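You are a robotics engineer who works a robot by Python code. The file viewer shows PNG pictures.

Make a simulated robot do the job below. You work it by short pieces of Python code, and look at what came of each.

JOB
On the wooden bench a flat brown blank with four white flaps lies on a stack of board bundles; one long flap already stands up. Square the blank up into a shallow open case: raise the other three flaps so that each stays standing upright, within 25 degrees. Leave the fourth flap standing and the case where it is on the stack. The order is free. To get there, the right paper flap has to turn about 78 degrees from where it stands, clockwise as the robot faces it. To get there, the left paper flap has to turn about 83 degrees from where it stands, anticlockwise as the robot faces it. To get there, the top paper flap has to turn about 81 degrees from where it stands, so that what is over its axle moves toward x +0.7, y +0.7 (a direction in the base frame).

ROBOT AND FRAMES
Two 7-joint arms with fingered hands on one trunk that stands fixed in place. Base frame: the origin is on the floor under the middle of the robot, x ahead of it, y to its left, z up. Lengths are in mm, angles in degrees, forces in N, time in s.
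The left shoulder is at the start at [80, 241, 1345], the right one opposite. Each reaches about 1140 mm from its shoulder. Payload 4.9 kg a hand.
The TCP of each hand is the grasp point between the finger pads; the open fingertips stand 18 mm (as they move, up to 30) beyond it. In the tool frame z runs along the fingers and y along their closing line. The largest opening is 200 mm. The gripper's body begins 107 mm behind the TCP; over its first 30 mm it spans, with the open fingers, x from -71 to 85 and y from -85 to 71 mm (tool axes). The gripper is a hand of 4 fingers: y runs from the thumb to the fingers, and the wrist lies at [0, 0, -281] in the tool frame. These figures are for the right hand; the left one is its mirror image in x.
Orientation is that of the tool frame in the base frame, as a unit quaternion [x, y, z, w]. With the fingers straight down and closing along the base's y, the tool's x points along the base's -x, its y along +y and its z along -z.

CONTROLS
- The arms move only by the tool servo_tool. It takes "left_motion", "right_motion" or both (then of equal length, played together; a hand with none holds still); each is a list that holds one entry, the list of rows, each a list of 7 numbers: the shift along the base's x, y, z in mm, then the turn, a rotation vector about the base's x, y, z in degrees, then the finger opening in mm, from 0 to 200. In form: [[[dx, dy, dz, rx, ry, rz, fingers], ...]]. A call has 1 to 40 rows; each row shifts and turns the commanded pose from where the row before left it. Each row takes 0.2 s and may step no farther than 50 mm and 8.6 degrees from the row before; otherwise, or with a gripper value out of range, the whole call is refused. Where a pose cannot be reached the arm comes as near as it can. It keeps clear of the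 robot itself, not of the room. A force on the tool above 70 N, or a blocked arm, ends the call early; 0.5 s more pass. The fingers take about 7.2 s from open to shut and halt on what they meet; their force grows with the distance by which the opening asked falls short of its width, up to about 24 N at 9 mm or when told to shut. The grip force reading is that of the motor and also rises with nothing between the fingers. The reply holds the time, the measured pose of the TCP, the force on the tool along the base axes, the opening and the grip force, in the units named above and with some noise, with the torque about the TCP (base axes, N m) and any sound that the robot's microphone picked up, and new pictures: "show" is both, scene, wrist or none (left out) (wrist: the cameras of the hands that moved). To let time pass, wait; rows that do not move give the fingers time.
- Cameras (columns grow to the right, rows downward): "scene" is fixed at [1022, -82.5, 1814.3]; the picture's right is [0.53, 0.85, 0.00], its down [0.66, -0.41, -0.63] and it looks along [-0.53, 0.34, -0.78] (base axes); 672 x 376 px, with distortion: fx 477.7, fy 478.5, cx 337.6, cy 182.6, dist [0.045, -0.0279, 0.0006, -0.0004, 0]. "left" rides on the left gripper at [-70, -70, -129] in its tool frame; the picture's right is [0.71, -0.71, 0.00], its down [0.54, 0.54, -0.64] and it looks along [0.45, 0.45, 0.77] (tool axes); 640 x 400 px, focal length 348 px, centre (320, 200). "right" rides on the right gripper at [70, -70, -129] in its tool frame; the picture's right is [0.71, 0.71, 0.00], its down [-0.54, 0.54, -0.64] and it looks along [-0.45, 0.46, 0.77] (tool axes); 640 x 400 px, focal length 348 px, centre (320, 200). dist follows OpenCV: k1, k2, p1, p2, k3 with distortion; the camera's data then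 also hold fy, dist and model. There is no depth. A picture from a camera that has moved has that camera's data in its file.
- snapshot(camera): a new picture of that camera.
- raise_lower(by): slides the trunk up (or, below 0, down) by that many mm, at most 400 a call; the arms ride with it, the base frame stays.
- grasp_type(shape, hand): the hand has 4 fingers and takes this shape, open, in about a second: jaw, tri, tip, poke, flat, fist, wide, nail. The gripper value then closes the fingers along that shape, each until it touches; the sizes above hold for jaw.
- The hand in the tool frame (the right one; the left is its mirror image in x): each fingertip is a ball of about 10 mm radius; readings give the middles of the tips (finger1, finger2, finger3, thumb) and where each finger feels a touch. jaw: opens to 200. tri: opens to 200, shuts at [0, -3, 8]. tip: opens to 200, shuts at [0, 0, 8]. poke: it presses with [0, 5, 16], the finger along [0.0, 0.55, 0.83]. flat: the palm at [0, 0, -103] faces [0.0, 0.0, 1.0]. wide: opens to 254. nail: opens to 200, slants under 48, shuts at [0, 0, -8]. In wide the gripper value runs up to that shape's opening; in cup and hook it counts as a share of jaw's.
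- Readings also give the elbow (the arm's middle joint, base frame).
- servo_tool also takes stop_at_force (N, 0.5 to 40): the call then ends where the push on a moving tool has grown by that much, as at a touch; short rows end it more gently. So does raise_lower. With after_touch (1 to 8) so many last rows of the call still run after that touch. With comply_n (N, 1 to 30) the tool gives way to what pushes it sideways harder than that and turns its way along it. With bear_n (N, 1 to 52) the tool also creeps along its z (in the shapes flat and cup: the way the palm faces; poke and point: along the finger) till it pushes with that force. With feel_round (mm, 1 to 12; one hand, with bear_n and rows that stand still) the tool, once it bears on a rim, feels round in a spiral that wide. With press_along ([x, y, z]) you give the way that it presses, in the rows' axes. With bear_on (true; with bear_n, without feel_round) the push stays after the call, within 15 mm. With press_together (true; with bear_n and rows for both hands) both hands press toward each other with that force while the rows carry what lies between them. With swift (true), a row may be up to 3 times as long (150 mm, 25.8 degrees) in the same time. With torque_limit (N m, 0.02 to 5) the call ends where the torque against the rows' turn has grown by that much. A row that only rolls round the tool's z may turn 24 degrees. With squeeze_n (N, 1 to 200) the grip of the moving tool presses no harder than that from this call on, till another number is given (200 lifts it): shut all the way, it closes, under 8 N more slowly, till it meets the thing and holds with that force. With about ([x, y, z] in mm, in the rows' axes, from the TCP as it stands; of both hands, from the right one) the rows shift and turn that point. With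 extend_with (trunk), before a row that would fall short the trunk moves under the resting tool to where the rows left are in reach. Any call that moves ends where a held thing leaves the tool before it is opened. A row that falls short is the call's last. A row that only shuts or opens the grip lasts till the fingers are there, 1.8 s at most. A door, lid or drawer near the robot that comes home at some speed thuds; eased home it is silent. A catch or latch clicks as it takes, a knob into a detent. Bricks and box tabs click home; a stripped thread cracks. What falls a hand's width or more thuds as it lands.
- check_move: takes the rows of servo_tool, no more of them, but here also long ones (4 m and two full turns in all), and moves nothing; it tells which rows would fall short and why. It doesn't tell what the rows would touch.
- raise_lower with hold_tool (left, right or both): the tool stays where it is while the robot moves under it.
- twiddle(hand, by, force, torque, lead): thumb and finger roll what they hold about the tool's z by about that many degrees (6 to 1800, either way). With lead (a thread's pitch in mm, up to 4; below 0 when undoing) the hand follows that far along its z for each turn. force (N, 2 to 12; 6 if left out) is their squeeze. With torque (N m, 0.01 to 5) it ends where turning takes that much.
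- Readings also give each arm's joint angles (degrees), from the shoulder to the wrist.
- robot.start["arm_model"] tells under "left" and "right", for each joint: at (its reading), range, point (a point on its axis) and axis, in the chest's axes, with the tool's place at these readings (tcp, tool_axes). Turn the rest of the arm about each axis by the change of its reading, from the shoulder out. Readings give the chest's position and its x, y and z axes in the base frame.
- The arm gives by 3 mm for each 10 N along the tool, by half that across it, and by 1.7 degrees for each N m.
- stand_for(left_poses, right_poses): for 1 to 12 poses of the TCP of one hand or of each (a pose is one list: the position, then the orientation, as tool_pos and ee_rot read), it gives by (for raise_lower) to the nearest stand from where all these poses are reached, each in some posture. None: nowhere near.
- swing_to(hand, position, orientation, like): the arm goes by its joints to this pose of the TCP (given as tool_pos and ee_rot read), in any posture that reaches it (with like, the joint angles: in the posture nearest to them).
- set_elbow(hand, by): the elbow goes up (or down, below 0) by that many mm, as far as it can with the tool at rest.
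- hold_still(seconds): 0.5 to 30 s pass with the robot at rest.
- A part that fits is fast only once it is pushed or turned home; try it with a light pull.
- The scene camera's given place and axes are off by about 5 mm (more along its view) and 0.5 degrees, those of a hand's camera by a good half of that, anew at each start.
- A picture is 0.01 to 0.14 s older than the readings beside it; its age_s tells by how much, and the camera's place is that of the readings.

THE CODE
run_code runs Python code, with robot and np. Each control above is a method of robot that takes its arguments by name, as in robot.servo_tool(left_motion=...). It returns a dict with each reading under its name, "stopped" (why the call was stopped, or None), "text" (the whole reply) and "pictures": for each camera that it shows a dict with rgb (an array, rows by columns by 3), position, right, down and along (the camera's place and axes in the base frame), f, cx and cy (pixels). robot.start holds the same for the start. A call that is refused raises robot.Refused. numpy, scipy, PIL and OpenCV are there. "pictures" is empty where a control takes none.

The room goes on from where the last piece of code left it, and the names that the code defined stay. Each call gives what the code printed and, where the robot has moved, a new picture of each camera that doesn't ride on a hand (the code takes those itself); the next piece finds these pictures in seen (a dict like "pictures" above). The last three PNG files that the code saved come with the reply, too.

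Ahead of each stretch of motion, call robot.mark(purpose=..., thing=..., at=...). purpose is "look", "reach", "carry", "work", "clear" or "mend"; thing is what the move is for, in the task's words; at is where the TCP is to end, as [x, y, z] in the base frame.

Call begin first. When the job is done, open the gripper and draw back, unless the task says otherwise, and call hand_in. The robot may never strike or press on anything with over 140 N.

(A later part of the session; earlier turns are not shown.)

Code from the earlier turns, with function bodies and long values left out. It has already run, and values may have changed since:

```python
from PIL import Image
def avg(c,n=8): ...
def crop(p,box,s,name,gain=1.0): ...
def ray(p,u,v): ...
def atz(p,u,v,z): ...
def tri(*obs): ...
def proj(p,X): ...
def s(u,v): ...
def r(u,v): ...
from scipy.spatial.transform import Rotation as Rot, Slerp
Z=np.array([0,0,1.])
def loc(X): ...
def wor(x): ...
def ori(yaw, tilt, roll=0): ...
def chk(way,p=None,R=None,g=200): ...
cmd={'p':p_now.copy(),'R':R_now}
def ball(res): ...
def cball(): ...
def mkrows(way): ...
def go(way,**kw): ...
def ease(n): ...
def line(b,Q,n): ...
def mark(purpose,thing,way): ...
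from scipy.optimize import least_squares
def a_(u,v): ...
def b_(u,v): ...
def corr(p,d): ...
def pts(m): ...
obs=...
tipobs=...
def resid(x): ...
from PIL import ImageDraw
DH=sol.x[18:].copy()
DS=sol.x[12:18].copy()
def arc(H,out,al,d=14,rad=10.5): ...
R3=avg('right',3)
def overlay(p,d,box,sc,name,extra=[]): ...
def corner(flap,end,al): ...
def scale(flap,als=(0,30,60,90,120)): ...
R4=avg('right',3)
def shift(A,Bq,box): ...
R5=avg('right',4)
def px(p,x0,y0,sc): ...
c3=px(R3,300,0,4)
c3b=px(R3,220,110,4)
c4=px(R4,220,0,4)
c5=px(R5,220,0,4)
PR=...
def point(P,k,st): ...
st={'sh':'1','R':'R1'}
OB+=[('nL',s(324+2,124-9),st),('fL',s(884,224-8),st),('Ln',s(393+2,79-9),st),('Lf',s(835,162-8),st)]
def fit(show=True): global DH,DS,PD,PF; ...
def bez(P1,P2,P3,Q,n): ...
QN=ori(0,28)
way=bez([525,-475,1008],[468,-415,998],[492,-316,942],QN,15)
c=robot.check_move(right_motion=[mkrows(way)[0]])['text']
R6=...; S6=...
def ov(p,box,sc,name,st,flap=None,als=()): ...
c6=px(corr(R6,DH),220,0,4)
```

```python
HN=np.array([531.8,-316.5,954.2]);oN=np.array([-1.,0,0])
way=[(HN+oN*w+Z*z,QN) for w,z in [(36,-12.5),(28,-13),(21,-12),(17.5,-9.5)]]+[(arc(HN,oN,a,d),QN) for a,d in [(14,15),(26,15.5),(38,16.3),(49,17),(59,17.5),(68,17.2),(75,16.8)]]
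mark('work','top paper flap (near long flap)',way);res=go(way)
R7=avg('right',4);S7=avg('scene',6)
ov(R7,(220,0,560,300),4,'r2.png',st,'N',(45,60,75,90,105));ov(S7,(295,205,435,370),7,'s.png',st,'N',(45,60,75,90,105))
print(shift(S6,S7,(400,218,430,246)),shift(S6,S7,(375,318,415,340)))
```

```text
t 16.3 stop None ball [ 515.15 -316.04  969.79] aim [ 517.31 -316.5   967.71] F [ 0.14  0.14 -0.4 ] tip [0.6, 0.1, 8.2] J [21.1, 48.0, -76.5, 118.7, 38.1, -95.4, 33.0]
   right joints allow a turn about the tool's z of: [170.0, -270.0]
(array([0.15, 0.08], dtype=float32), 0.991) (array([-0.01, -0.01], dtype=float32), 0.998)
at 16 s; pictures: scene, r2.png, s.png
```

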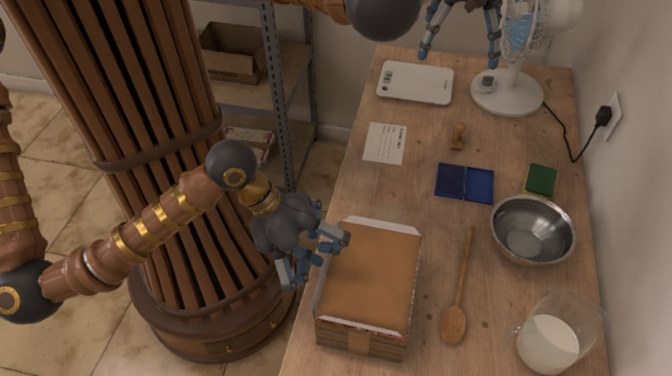

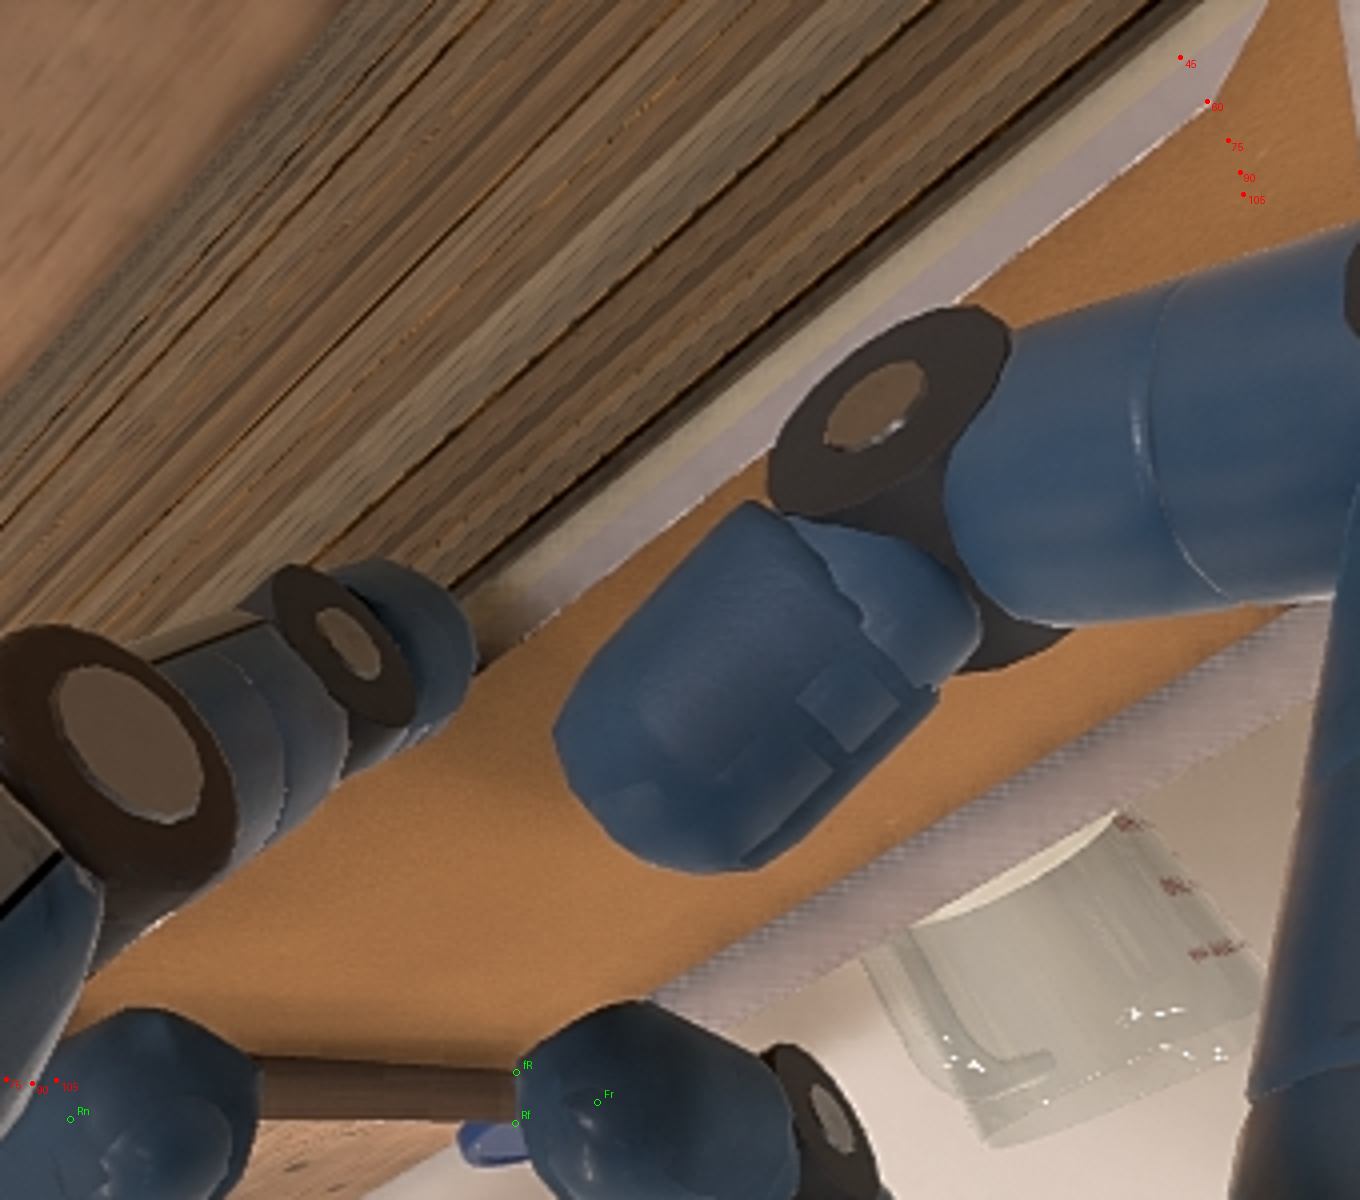

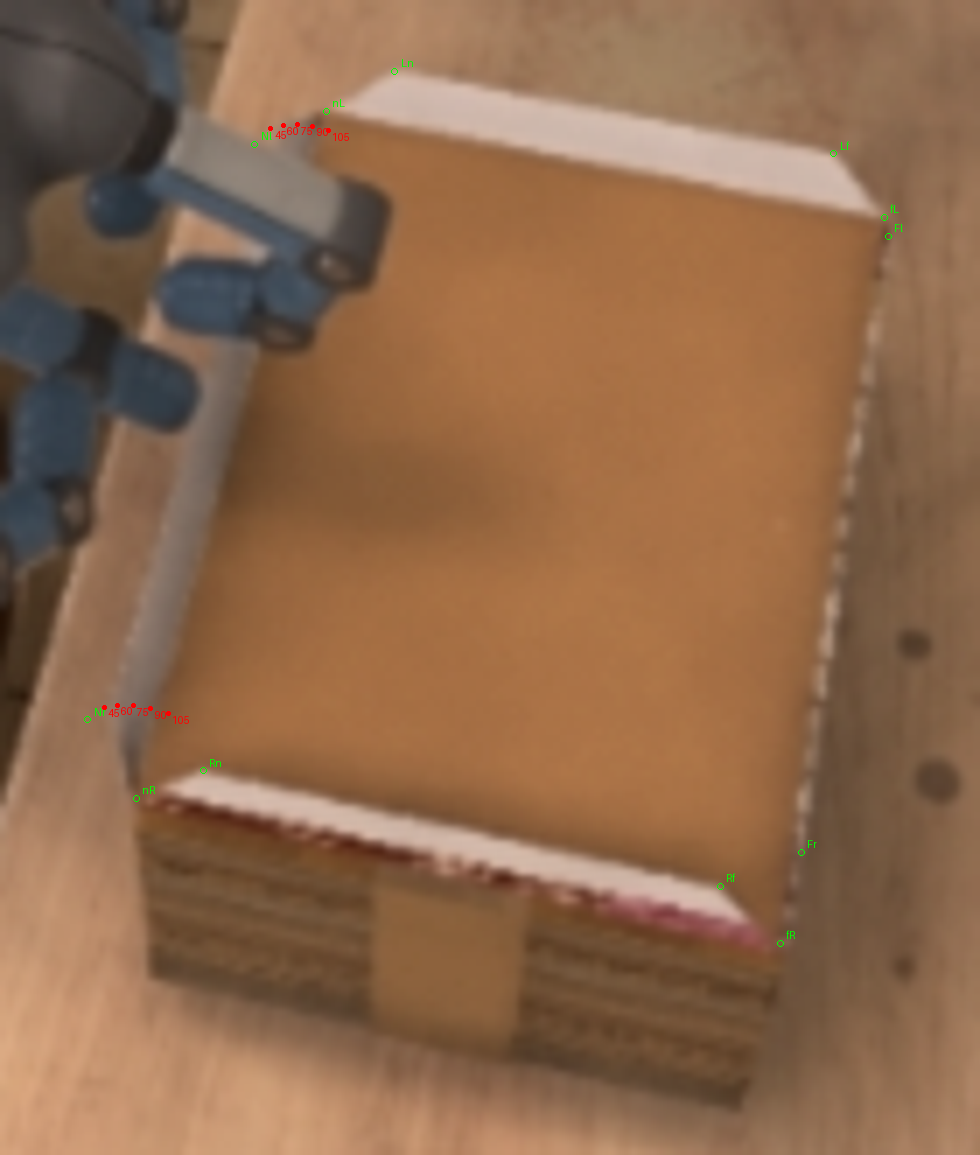

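```python
way=line(cball()+[9.7,0,1],QN,5)
mark('work','top paper flap (near long flap)',way);res=go(way)
R8=avg('right',4);S8=avg('scene',6)
ov(R8,(220,0,560,300),4,'r2.png',st,'N',(60,75,90,105));ov(S8,(295,205,435,370),7,'s.png',st,'N',(60,75,90,105))
print(shift(S6,S8,(400,218,430,246)),shift(S6,S8,(375,318,415,340)))
```

```text
t 17.4 stop None ball [ 524.69 -315.96  970.59] aim [ 527.01 -316.5   968.71] F [-0.    0.57  0.8 ] tip [0.6, 0.1, 8.2] J [19.8, 48.6, -75.7, 117.2, 38.3, -94.9, 32.9]
   right_touch: [-, -, -, [0.4, 6.7, 13.2]]
   right joints allow a turn about the tool's z of: [170.0, -270.0]
(array([0.15, 0.08], dtype=float32), 0.992) (array([0.01, 0.02], dtype=float32), 0.999)
at 17 s; pictures: scene, r2.png, s.png
```

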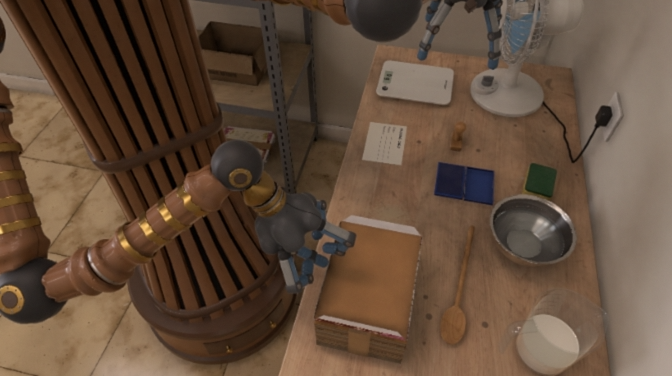

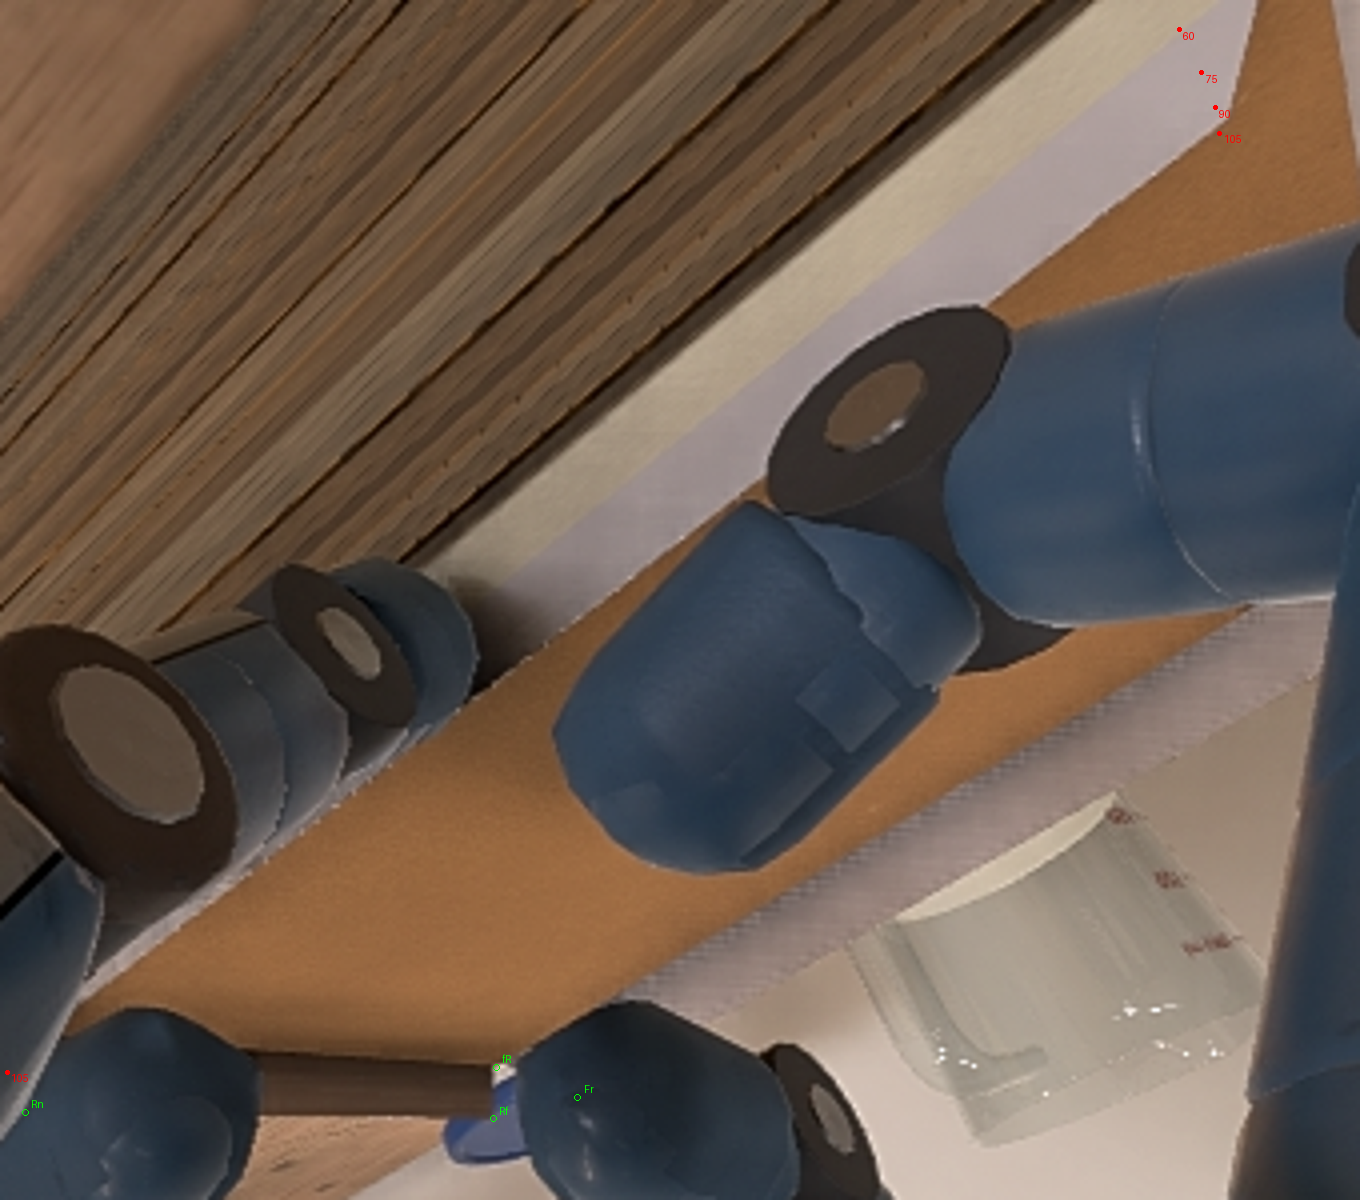

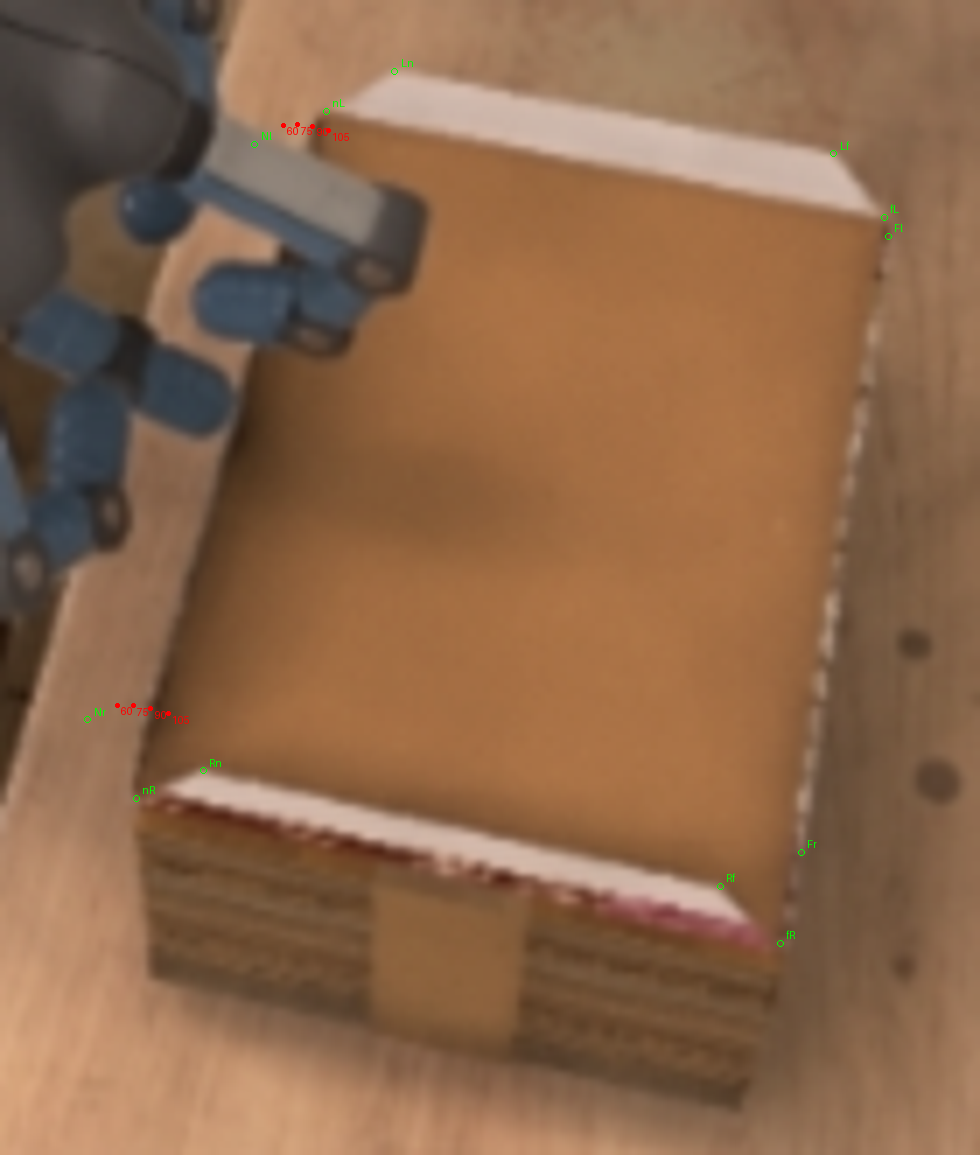

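```python
QL=ori(-80,28)
way=bez([468,-305,988],[500,-120,1005],[620,-160,942],QL,15)
c=robot.check_move(right_motion=[mkrows(way)[0]])['text'];print(c)
if c.startswith('every'):
    mark('reach','left paper flap',way); res=go(way);print(res['right_elbow'],res['left_elbow'],res['left_tool_pos'])
    R9=avg('right',4);S9=avg('scene',6); crop(R9,(0,0,640,400),2,'r.png',1.3)
    ov(R9,(220,0,560,320),4,'r2.png',st,'N',(60,75,90,105));ov(S9,(295,205,435,370),7,'s.png',st,'N',(60,75,90,105))
```

```text
every row is in reach
right fingertips at the last pose, as now bent (base frame): [[551.0, 365.0, 985.0], [556.0, 319.0, 1000.0], [512.0, 309.0, 985.0], [549.0, 324.0, 943.0]]
t 20.8 stop None ball [ 618.17 -157.61  944.02] aim [ 620. -160.  942.] F [0.28 0.57 0.5 ] tip [0.6, 0.1, 8.2] J [-26.1, 74.9, -87.5, 71.7, 53.7, -106.7, 130.2]
   right joints allow a turn about the tool's z of: [50.0, -310.0]
[449.5, -12.1, 1229.0] [513.3, 300.4, 1442.6] [338.8, 678.5, 1143.4]
at 21 s; pictures: scene, r.png, r2.png, s.png
```

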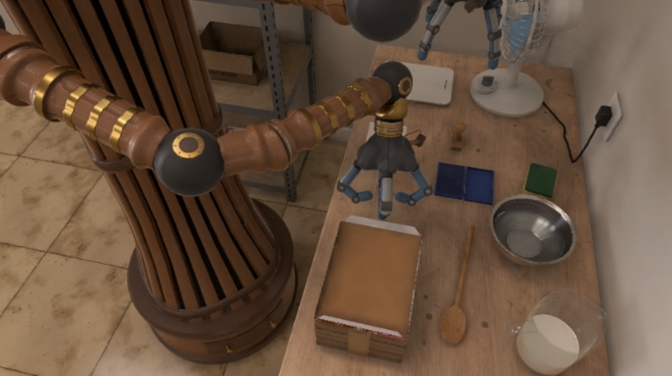

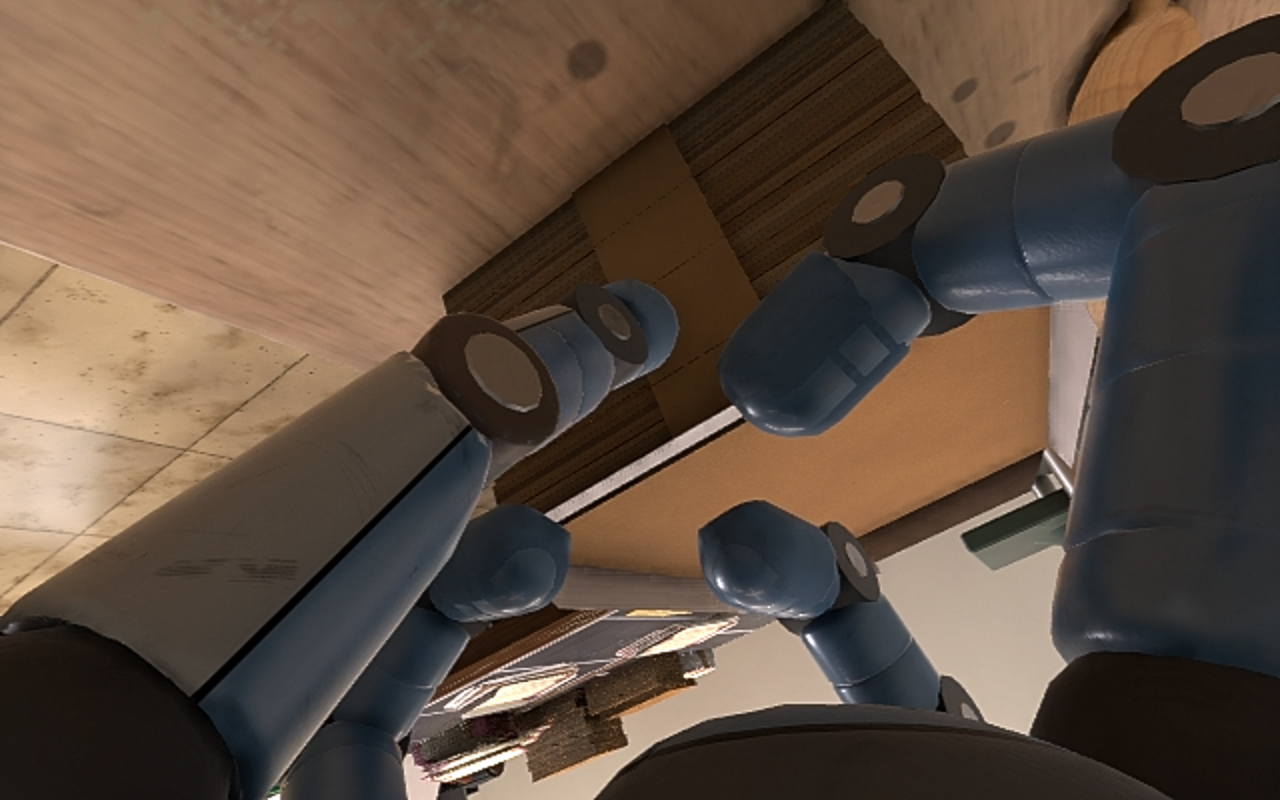

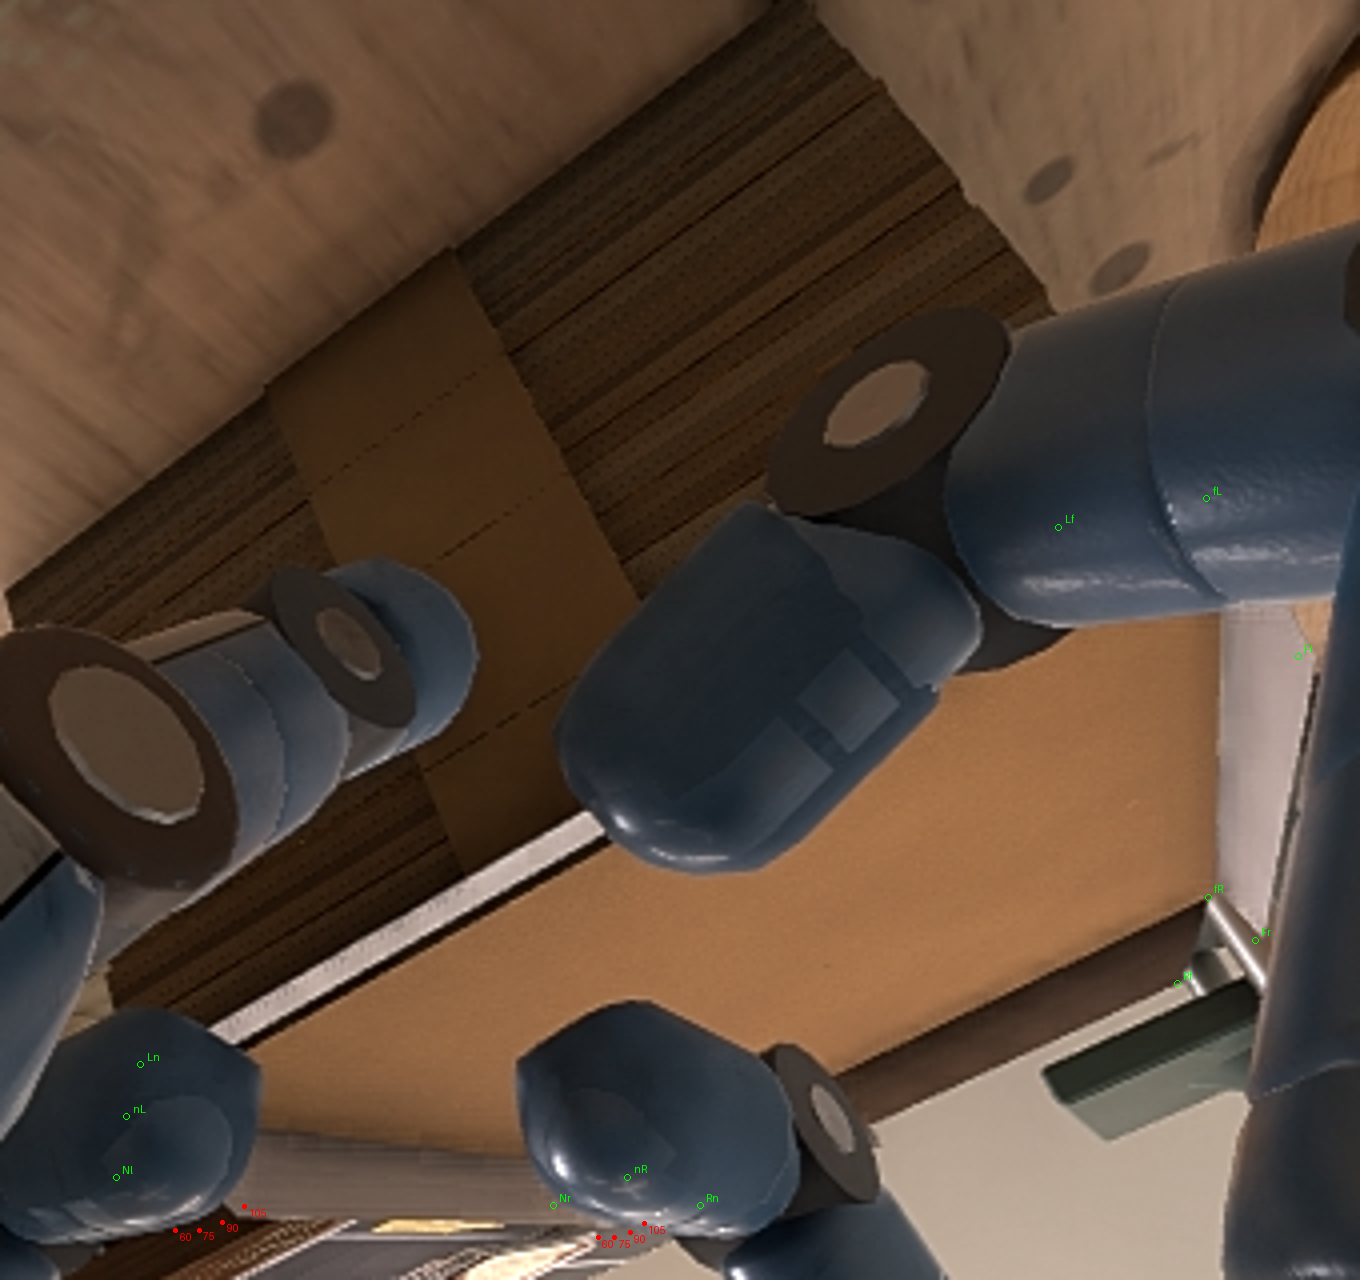

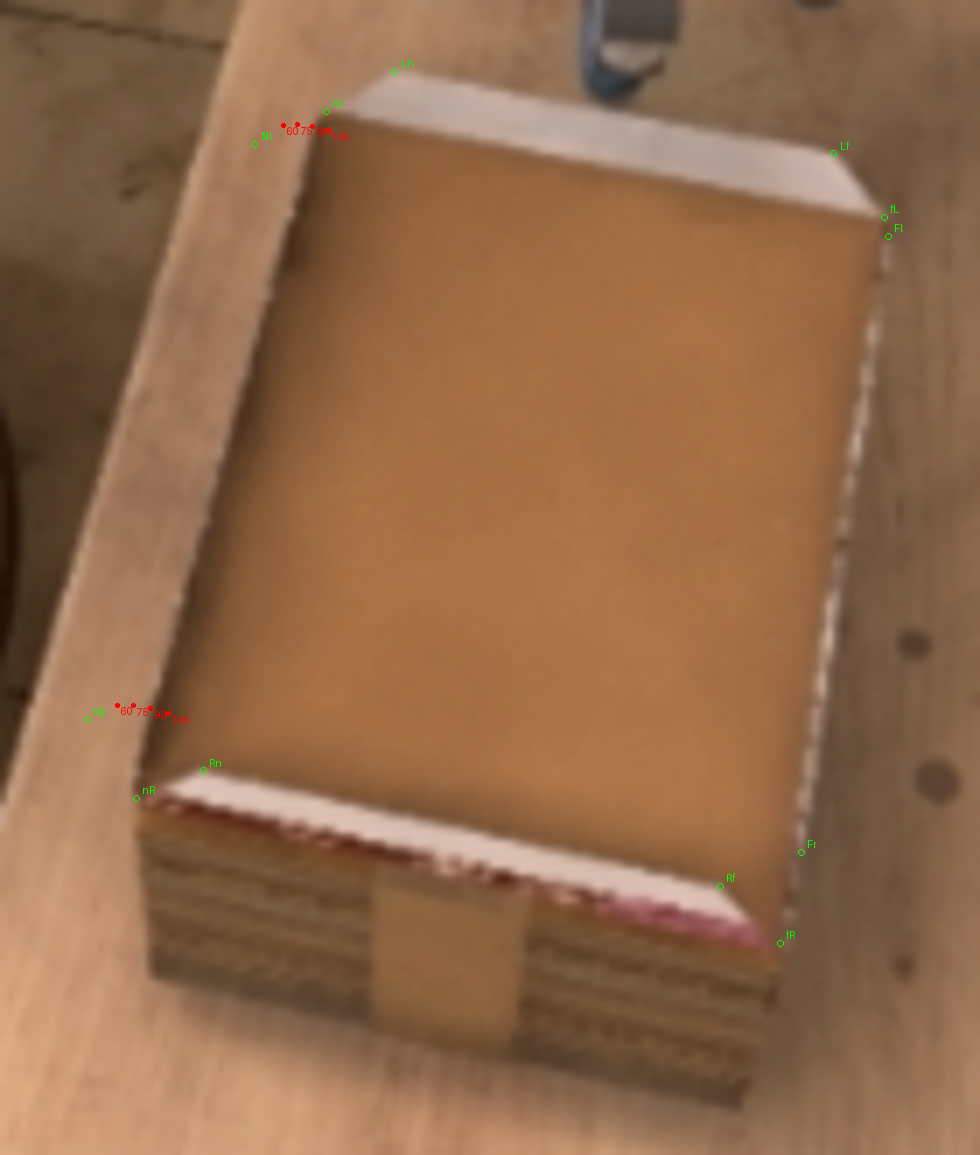

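```python
c9=px(corr(R9,DH),220,0,4)
for uv,z in [((612,843),957.1),((246,1050),957.1),((587,809),958.4),((210,1030),958.4),((8,596),846.6),((780,0),846.6)]: print(uv,loc(atz(*c9(*uv),z)))
```

```text
(612, 843) [ 621.43 -204.47  957.1 ]
(246, 1050) [ 556.69 -203.58  957.1 ]
(587, 809) [ 624.19 -187.63  958.4 ]
(210, 1030) [ 561.53 -187.71  958.4 ]
(8, 596) [ 533.13 -208.07  846.6 ]
(780, 0) [ 703.47 -206.14  846.6 ]
at 21 s; pictures: none, as the robot has not moved
```

```python
HL=np.array([620.5,-204,954.2]);oL=np.array([0,1.,0])
way=[(HL+oL*w+Z*z,QL) for w,z in [(39,-12.5),(30,-13),(21,-12),(16.5,-9.5),(16,-6),(17,-2),(17.8,2),(17.5,6),(16,9.8),(13.5,12.5),(10.5,14),(8,14.5),(6,14.5),(5,14.5)]]
mark('work','left paper flap',way);res=go(way)
R10=avg('right',4);S10=avg('scene',6)
ov(R10,(220,0,560,300),4,'r2.png',st,'L',(60,75,90,105));ov(S10,(295,205,435,370),7,'s.png',st,'L',(60,75,90,105))
print(shift(S6,S10,(375,318,415,340)))
```

```text
t 24.0 stop None ball [ 619.2  -198.47  970.02] aim [ 620.5 -199.   968.7] F [-0.21 -0.07  0.1 ] tip [0.6, 0.1, 8.2] J [-21.6, 78.9, -90.2, 75.3, 57.8, -105.7, 129.7]
   right joints allow a turn about the tool's z of: [50.0, -300.0]
(array([-0.13,  0.86], dtype=float32), 0.988)
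at 24 s; pictures: scene, r2.png, s.png
```

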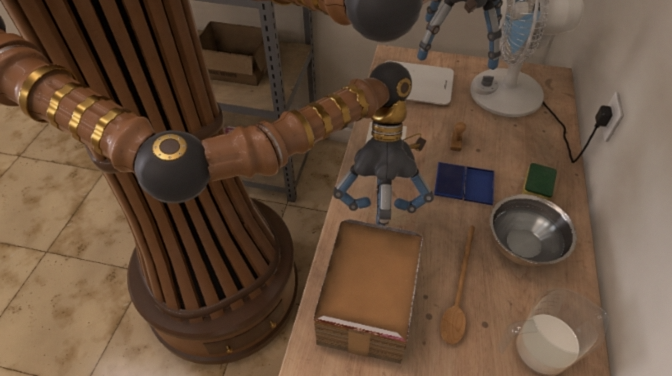

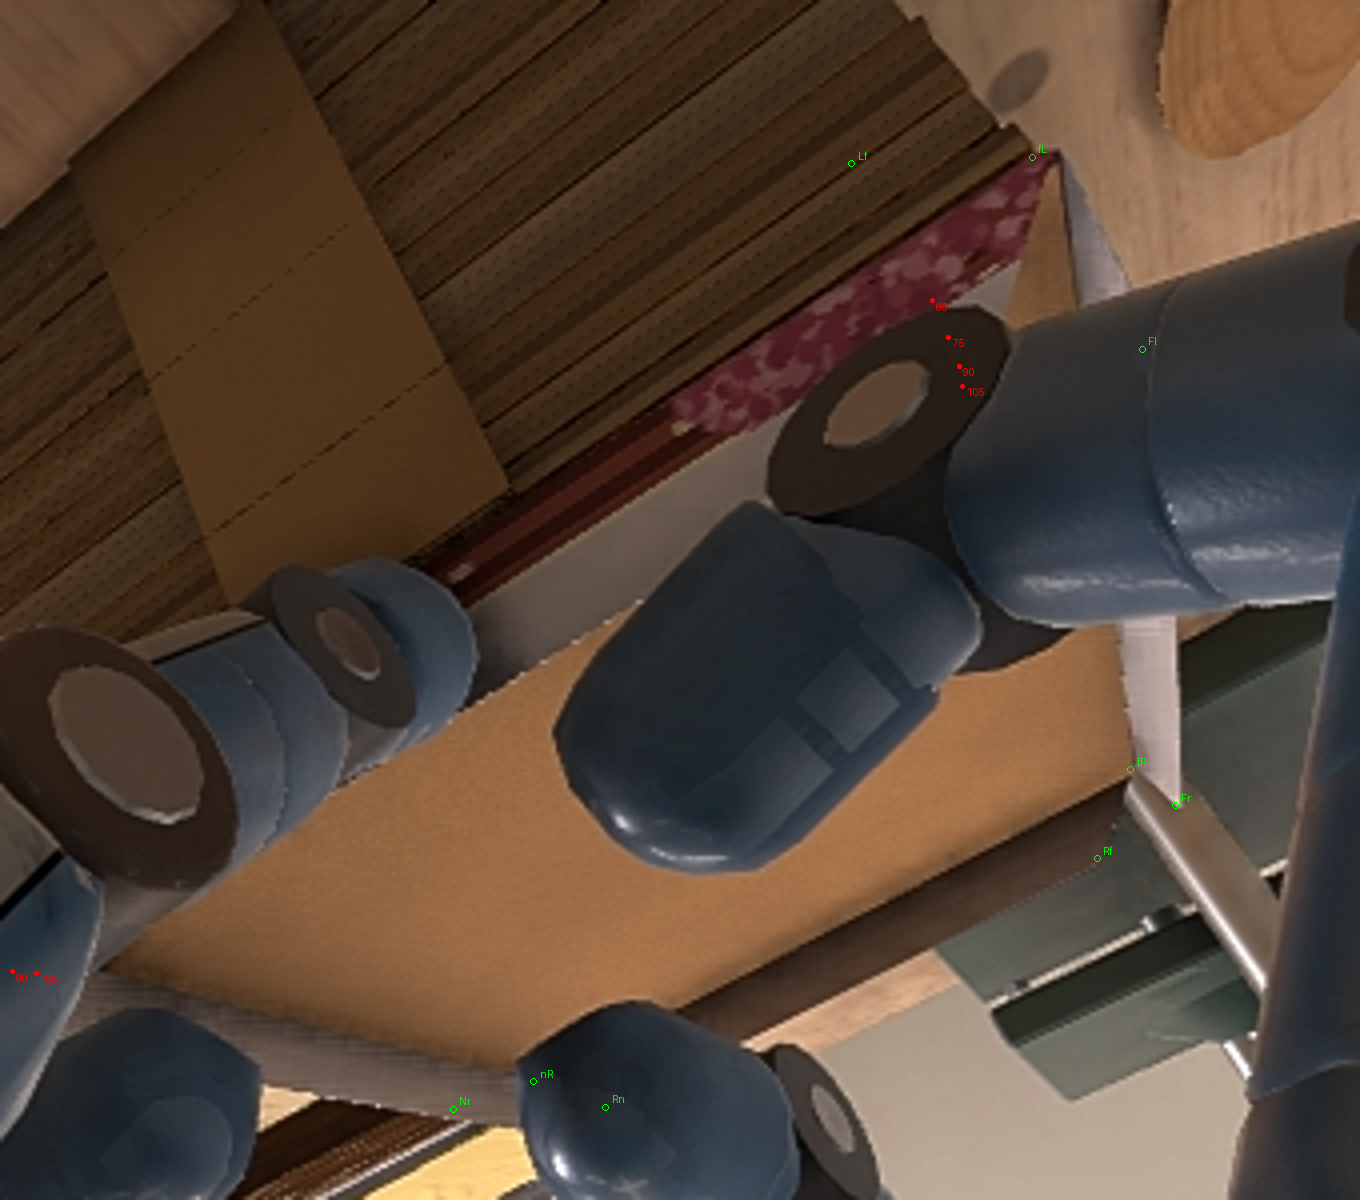

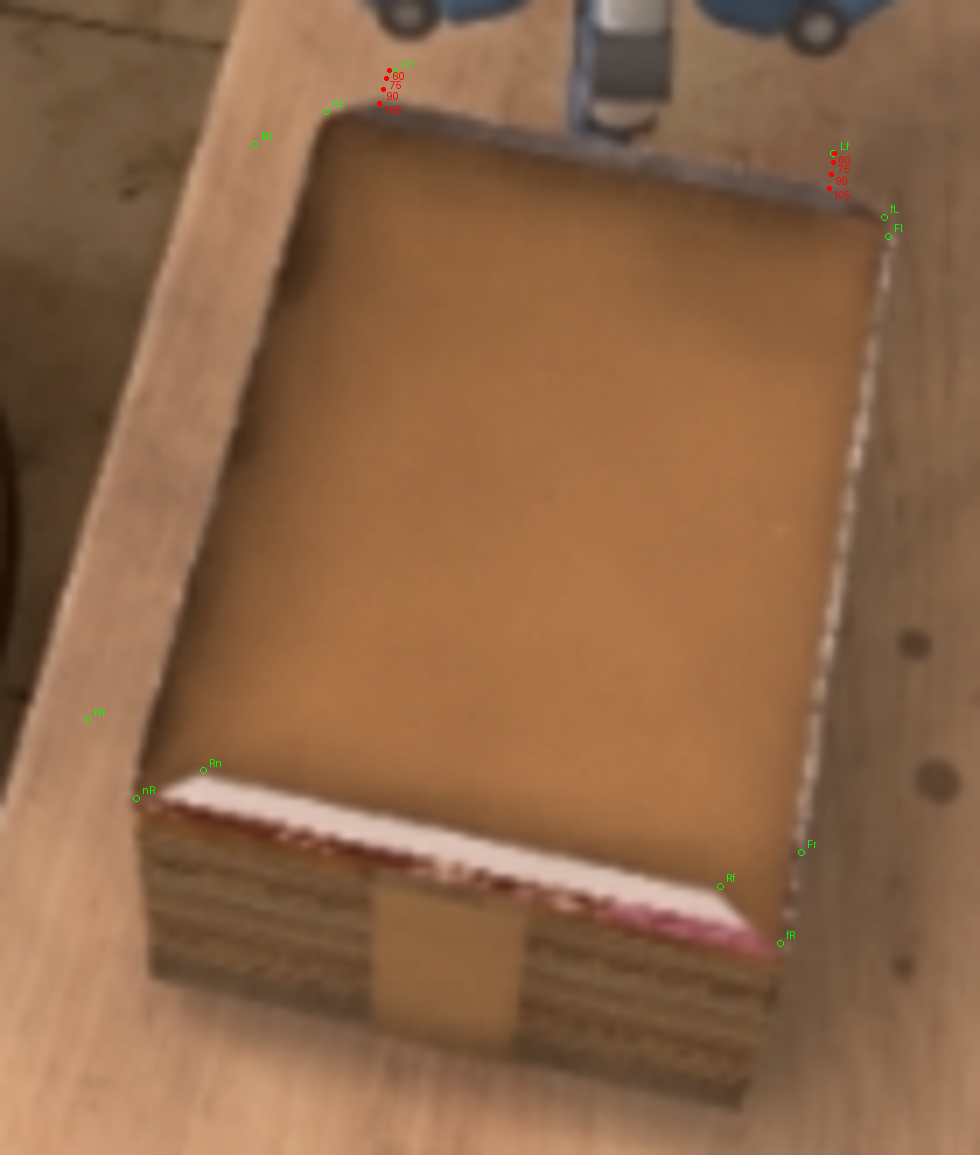

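```python
way=bez([620,-175,975],[612,-150,995],[600,-135,1025],QL,7)
mark('clear','left paper flap',way);res=go(way)
R11=avg('right',6);S11=avg('scene',10)
crop(R11,(0,0,640,400),2,'r.png',1.3);crop(R11,(220,0,560,300),4,'r2.png',1.4);crop(S11,(295,205,435,370),7,'s.png',1.4)
```

```text
t 25.9 stop None ball [ 597.61 -133.78 1025.52] aim [ 600. -135. 1025.] F [-0.99  0.57  0.  ] tip [0.6, 0.1, 8.2] J [-26.6, 90.0, -98.2, 77.8, 73.2, -103.6, 138.3]
   right joints allow a turn about the tool's z of: [40.0, -230.0]
at 26 s; pictures: scene, r.png, r2.png, s.png
```

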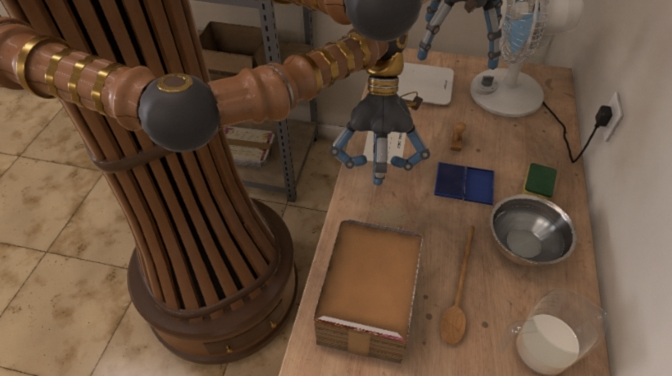

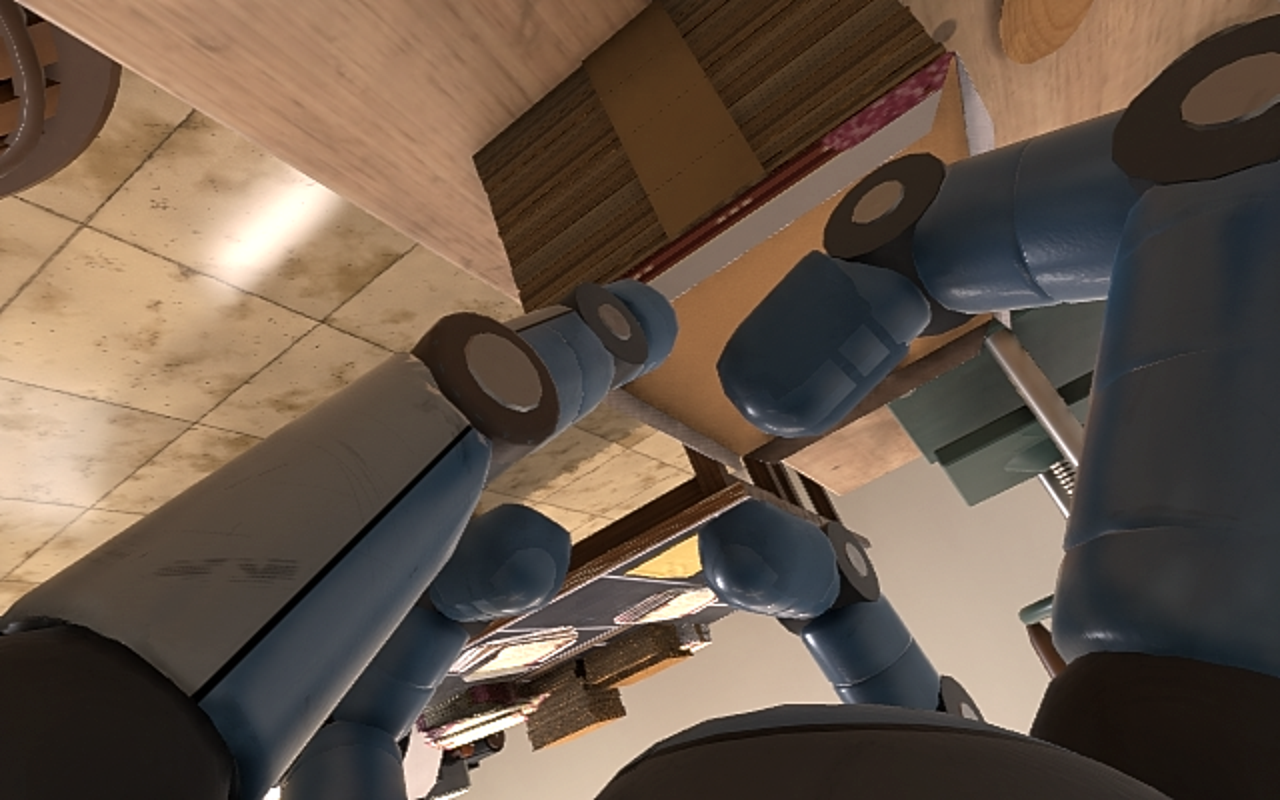

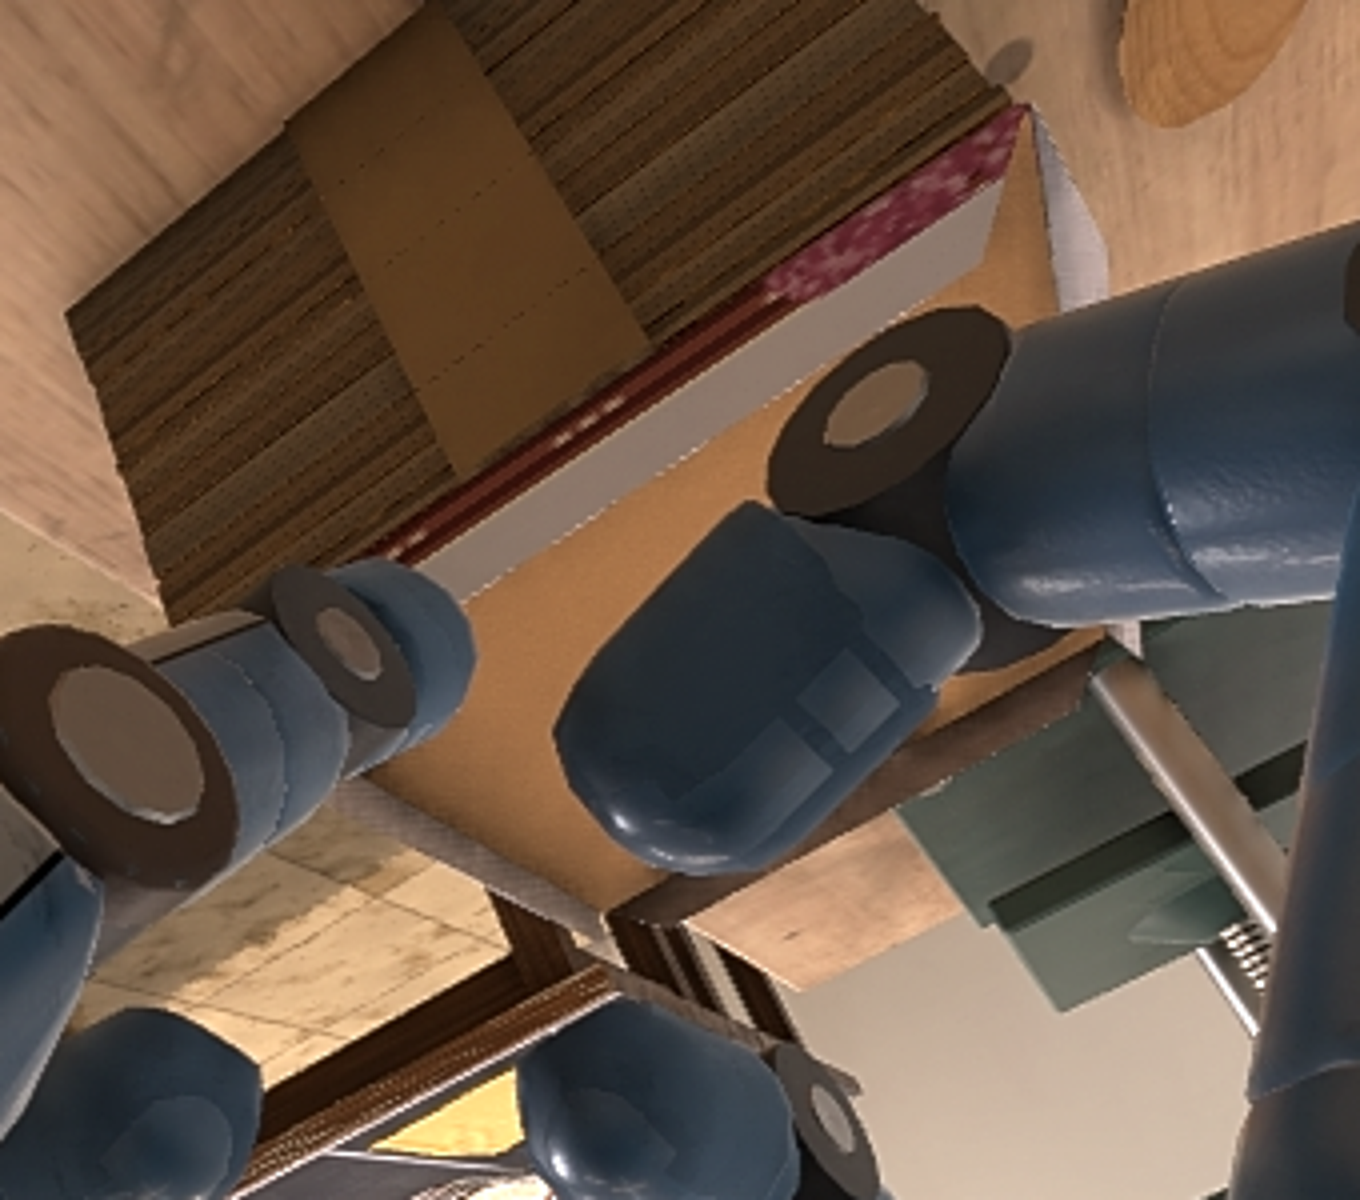

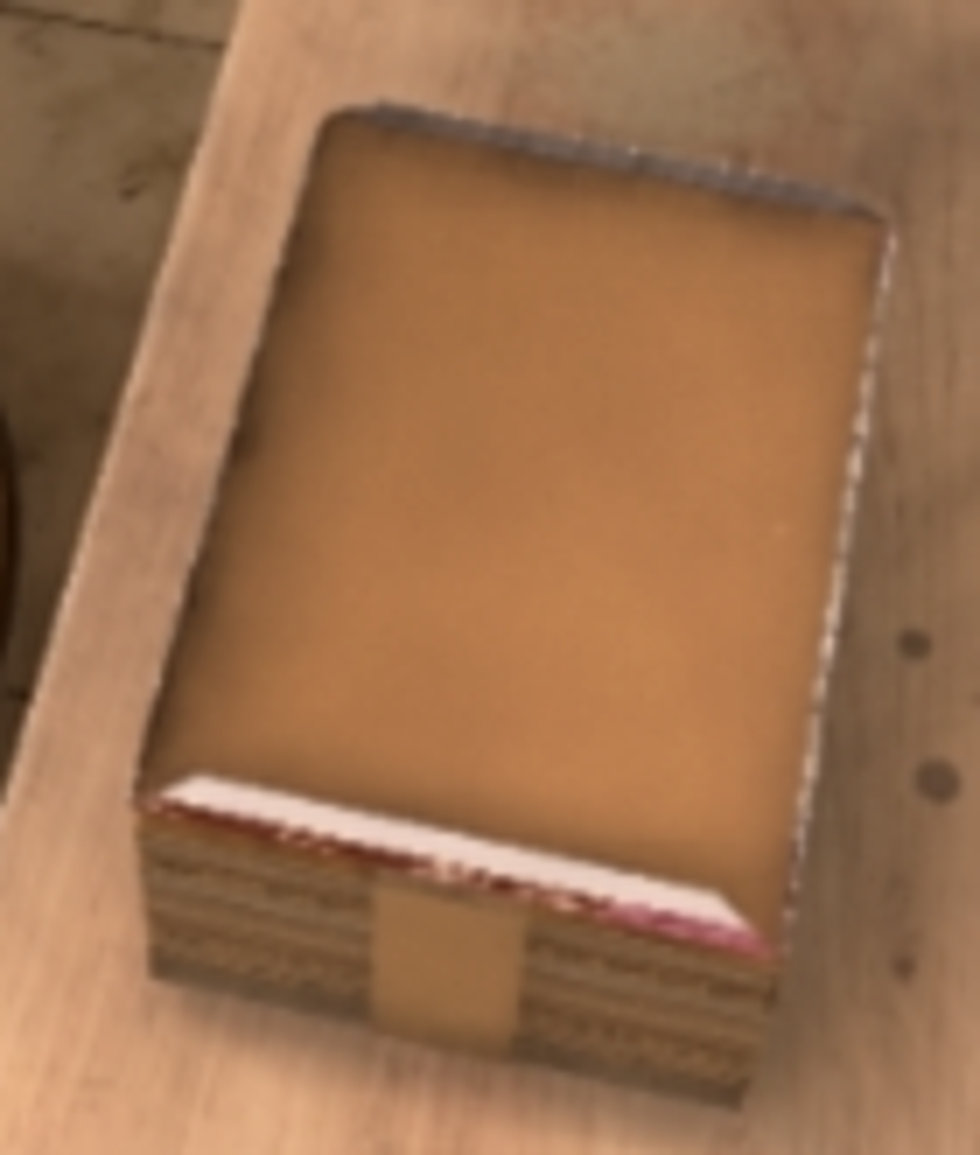

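```python
PR.update({'du2':(0,4),'dv2':(0,4),'dy2':(0,2),'R2':(100,30),'L2':(90,30),'N2':(90,30),'F2':(90,30)})
s2={'sh':'2','R':'R2','L':'L2','N':'N2','F':'F2'};c11=px(R11,220,0,4);c10=px(R10,220,0,4)
OB+=[(k,o,s2) for k,o in [('fL',c11(1030,112)),('Lf',c11(980,263)),('Fl',c11(1107,243)),('fR',c11(1106,638)),('Rf',c11(1077,710)),('nR',c11(607,912)),('Rn',c11(673,926)),('Nr',c11(603,944)),('Fr',c11(1142,654)),
 ('fL',c10(1059,160)),('Fr',c10(1180,807)),('fR',c10(1133,773)),('Rf',c10(1099,864)),
 ('Rn',s(200,775)),('Rf',s(720,892)),('nR',s(136,803)),('fR',s(779,952)),('Ln',s(380,100)),('Lf',s(832,186)),('fL',s(886,222)),('Nr',s(151,714)),('Nl',s(316,132))]]
fit()
```

```text
uc 620.2±0.4, vc -319.9±0.5, W 171.2±0.8, Ln 225.7±1.0, zt 957.1±1.0, zb 847.0±1.5, L 18.4±0.2, c 17.8±0.2, h 1.5±0.3, yaw 0.1±0.2, R0 7.6±1.5, L0 10.2±1.7, N0 8.8±0.5, F0 86.7±1.5, du1 -0.9±0.4, dv1 3.4±0.5, dy1 -0.3±0.1, Ra 47.3±1.2, Rb 108.9±3.4, R1 104.1±2.5, du2 -0.6±0.4, dv2 1.9±0.4, dy2 -0.5±0.1, R2 103.3±2.0, L2 98.0±2.1, N2 91.1±1.8, F2 84.6±1.3
[-0.16  2.62 11.37  0.28 -0.37  0.11] [-0.77  2.22  6.93 -0.    0.44  0.04] cost 30.185591316047578
[]
at 26 s; pictures: none, as the robot has not moved
```

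```python
robot.mark(purpose='clear',thing='case',at=[round(float(x),1) for x in cmd['p']])
res=robot.grasp_type(shape='jaw',hand='right');print(res['stopped'],res['right_gripper_width'],res['right_wrist_force'])
S12=avg('scene',8);crop(S12,(295,205,435,370),6,'s.png',1.4)
print(shift(S11,S12,(375,318,415,340)),shift(S11,S12,(400,222,430,246)),shift(S11,S12,(312,280,340,325)))
```

```text
None 191.3 [0.1, 0.0, 0.2]
(array([-0.01, -0.  ], dtype=float32), 1.0) (array([-0.01,  0.6 ], dtype=float32), 0.944) (array([-0.,  0.], dtype=float32), 1.0)
at 27 s; pictures: scene, s.png
```

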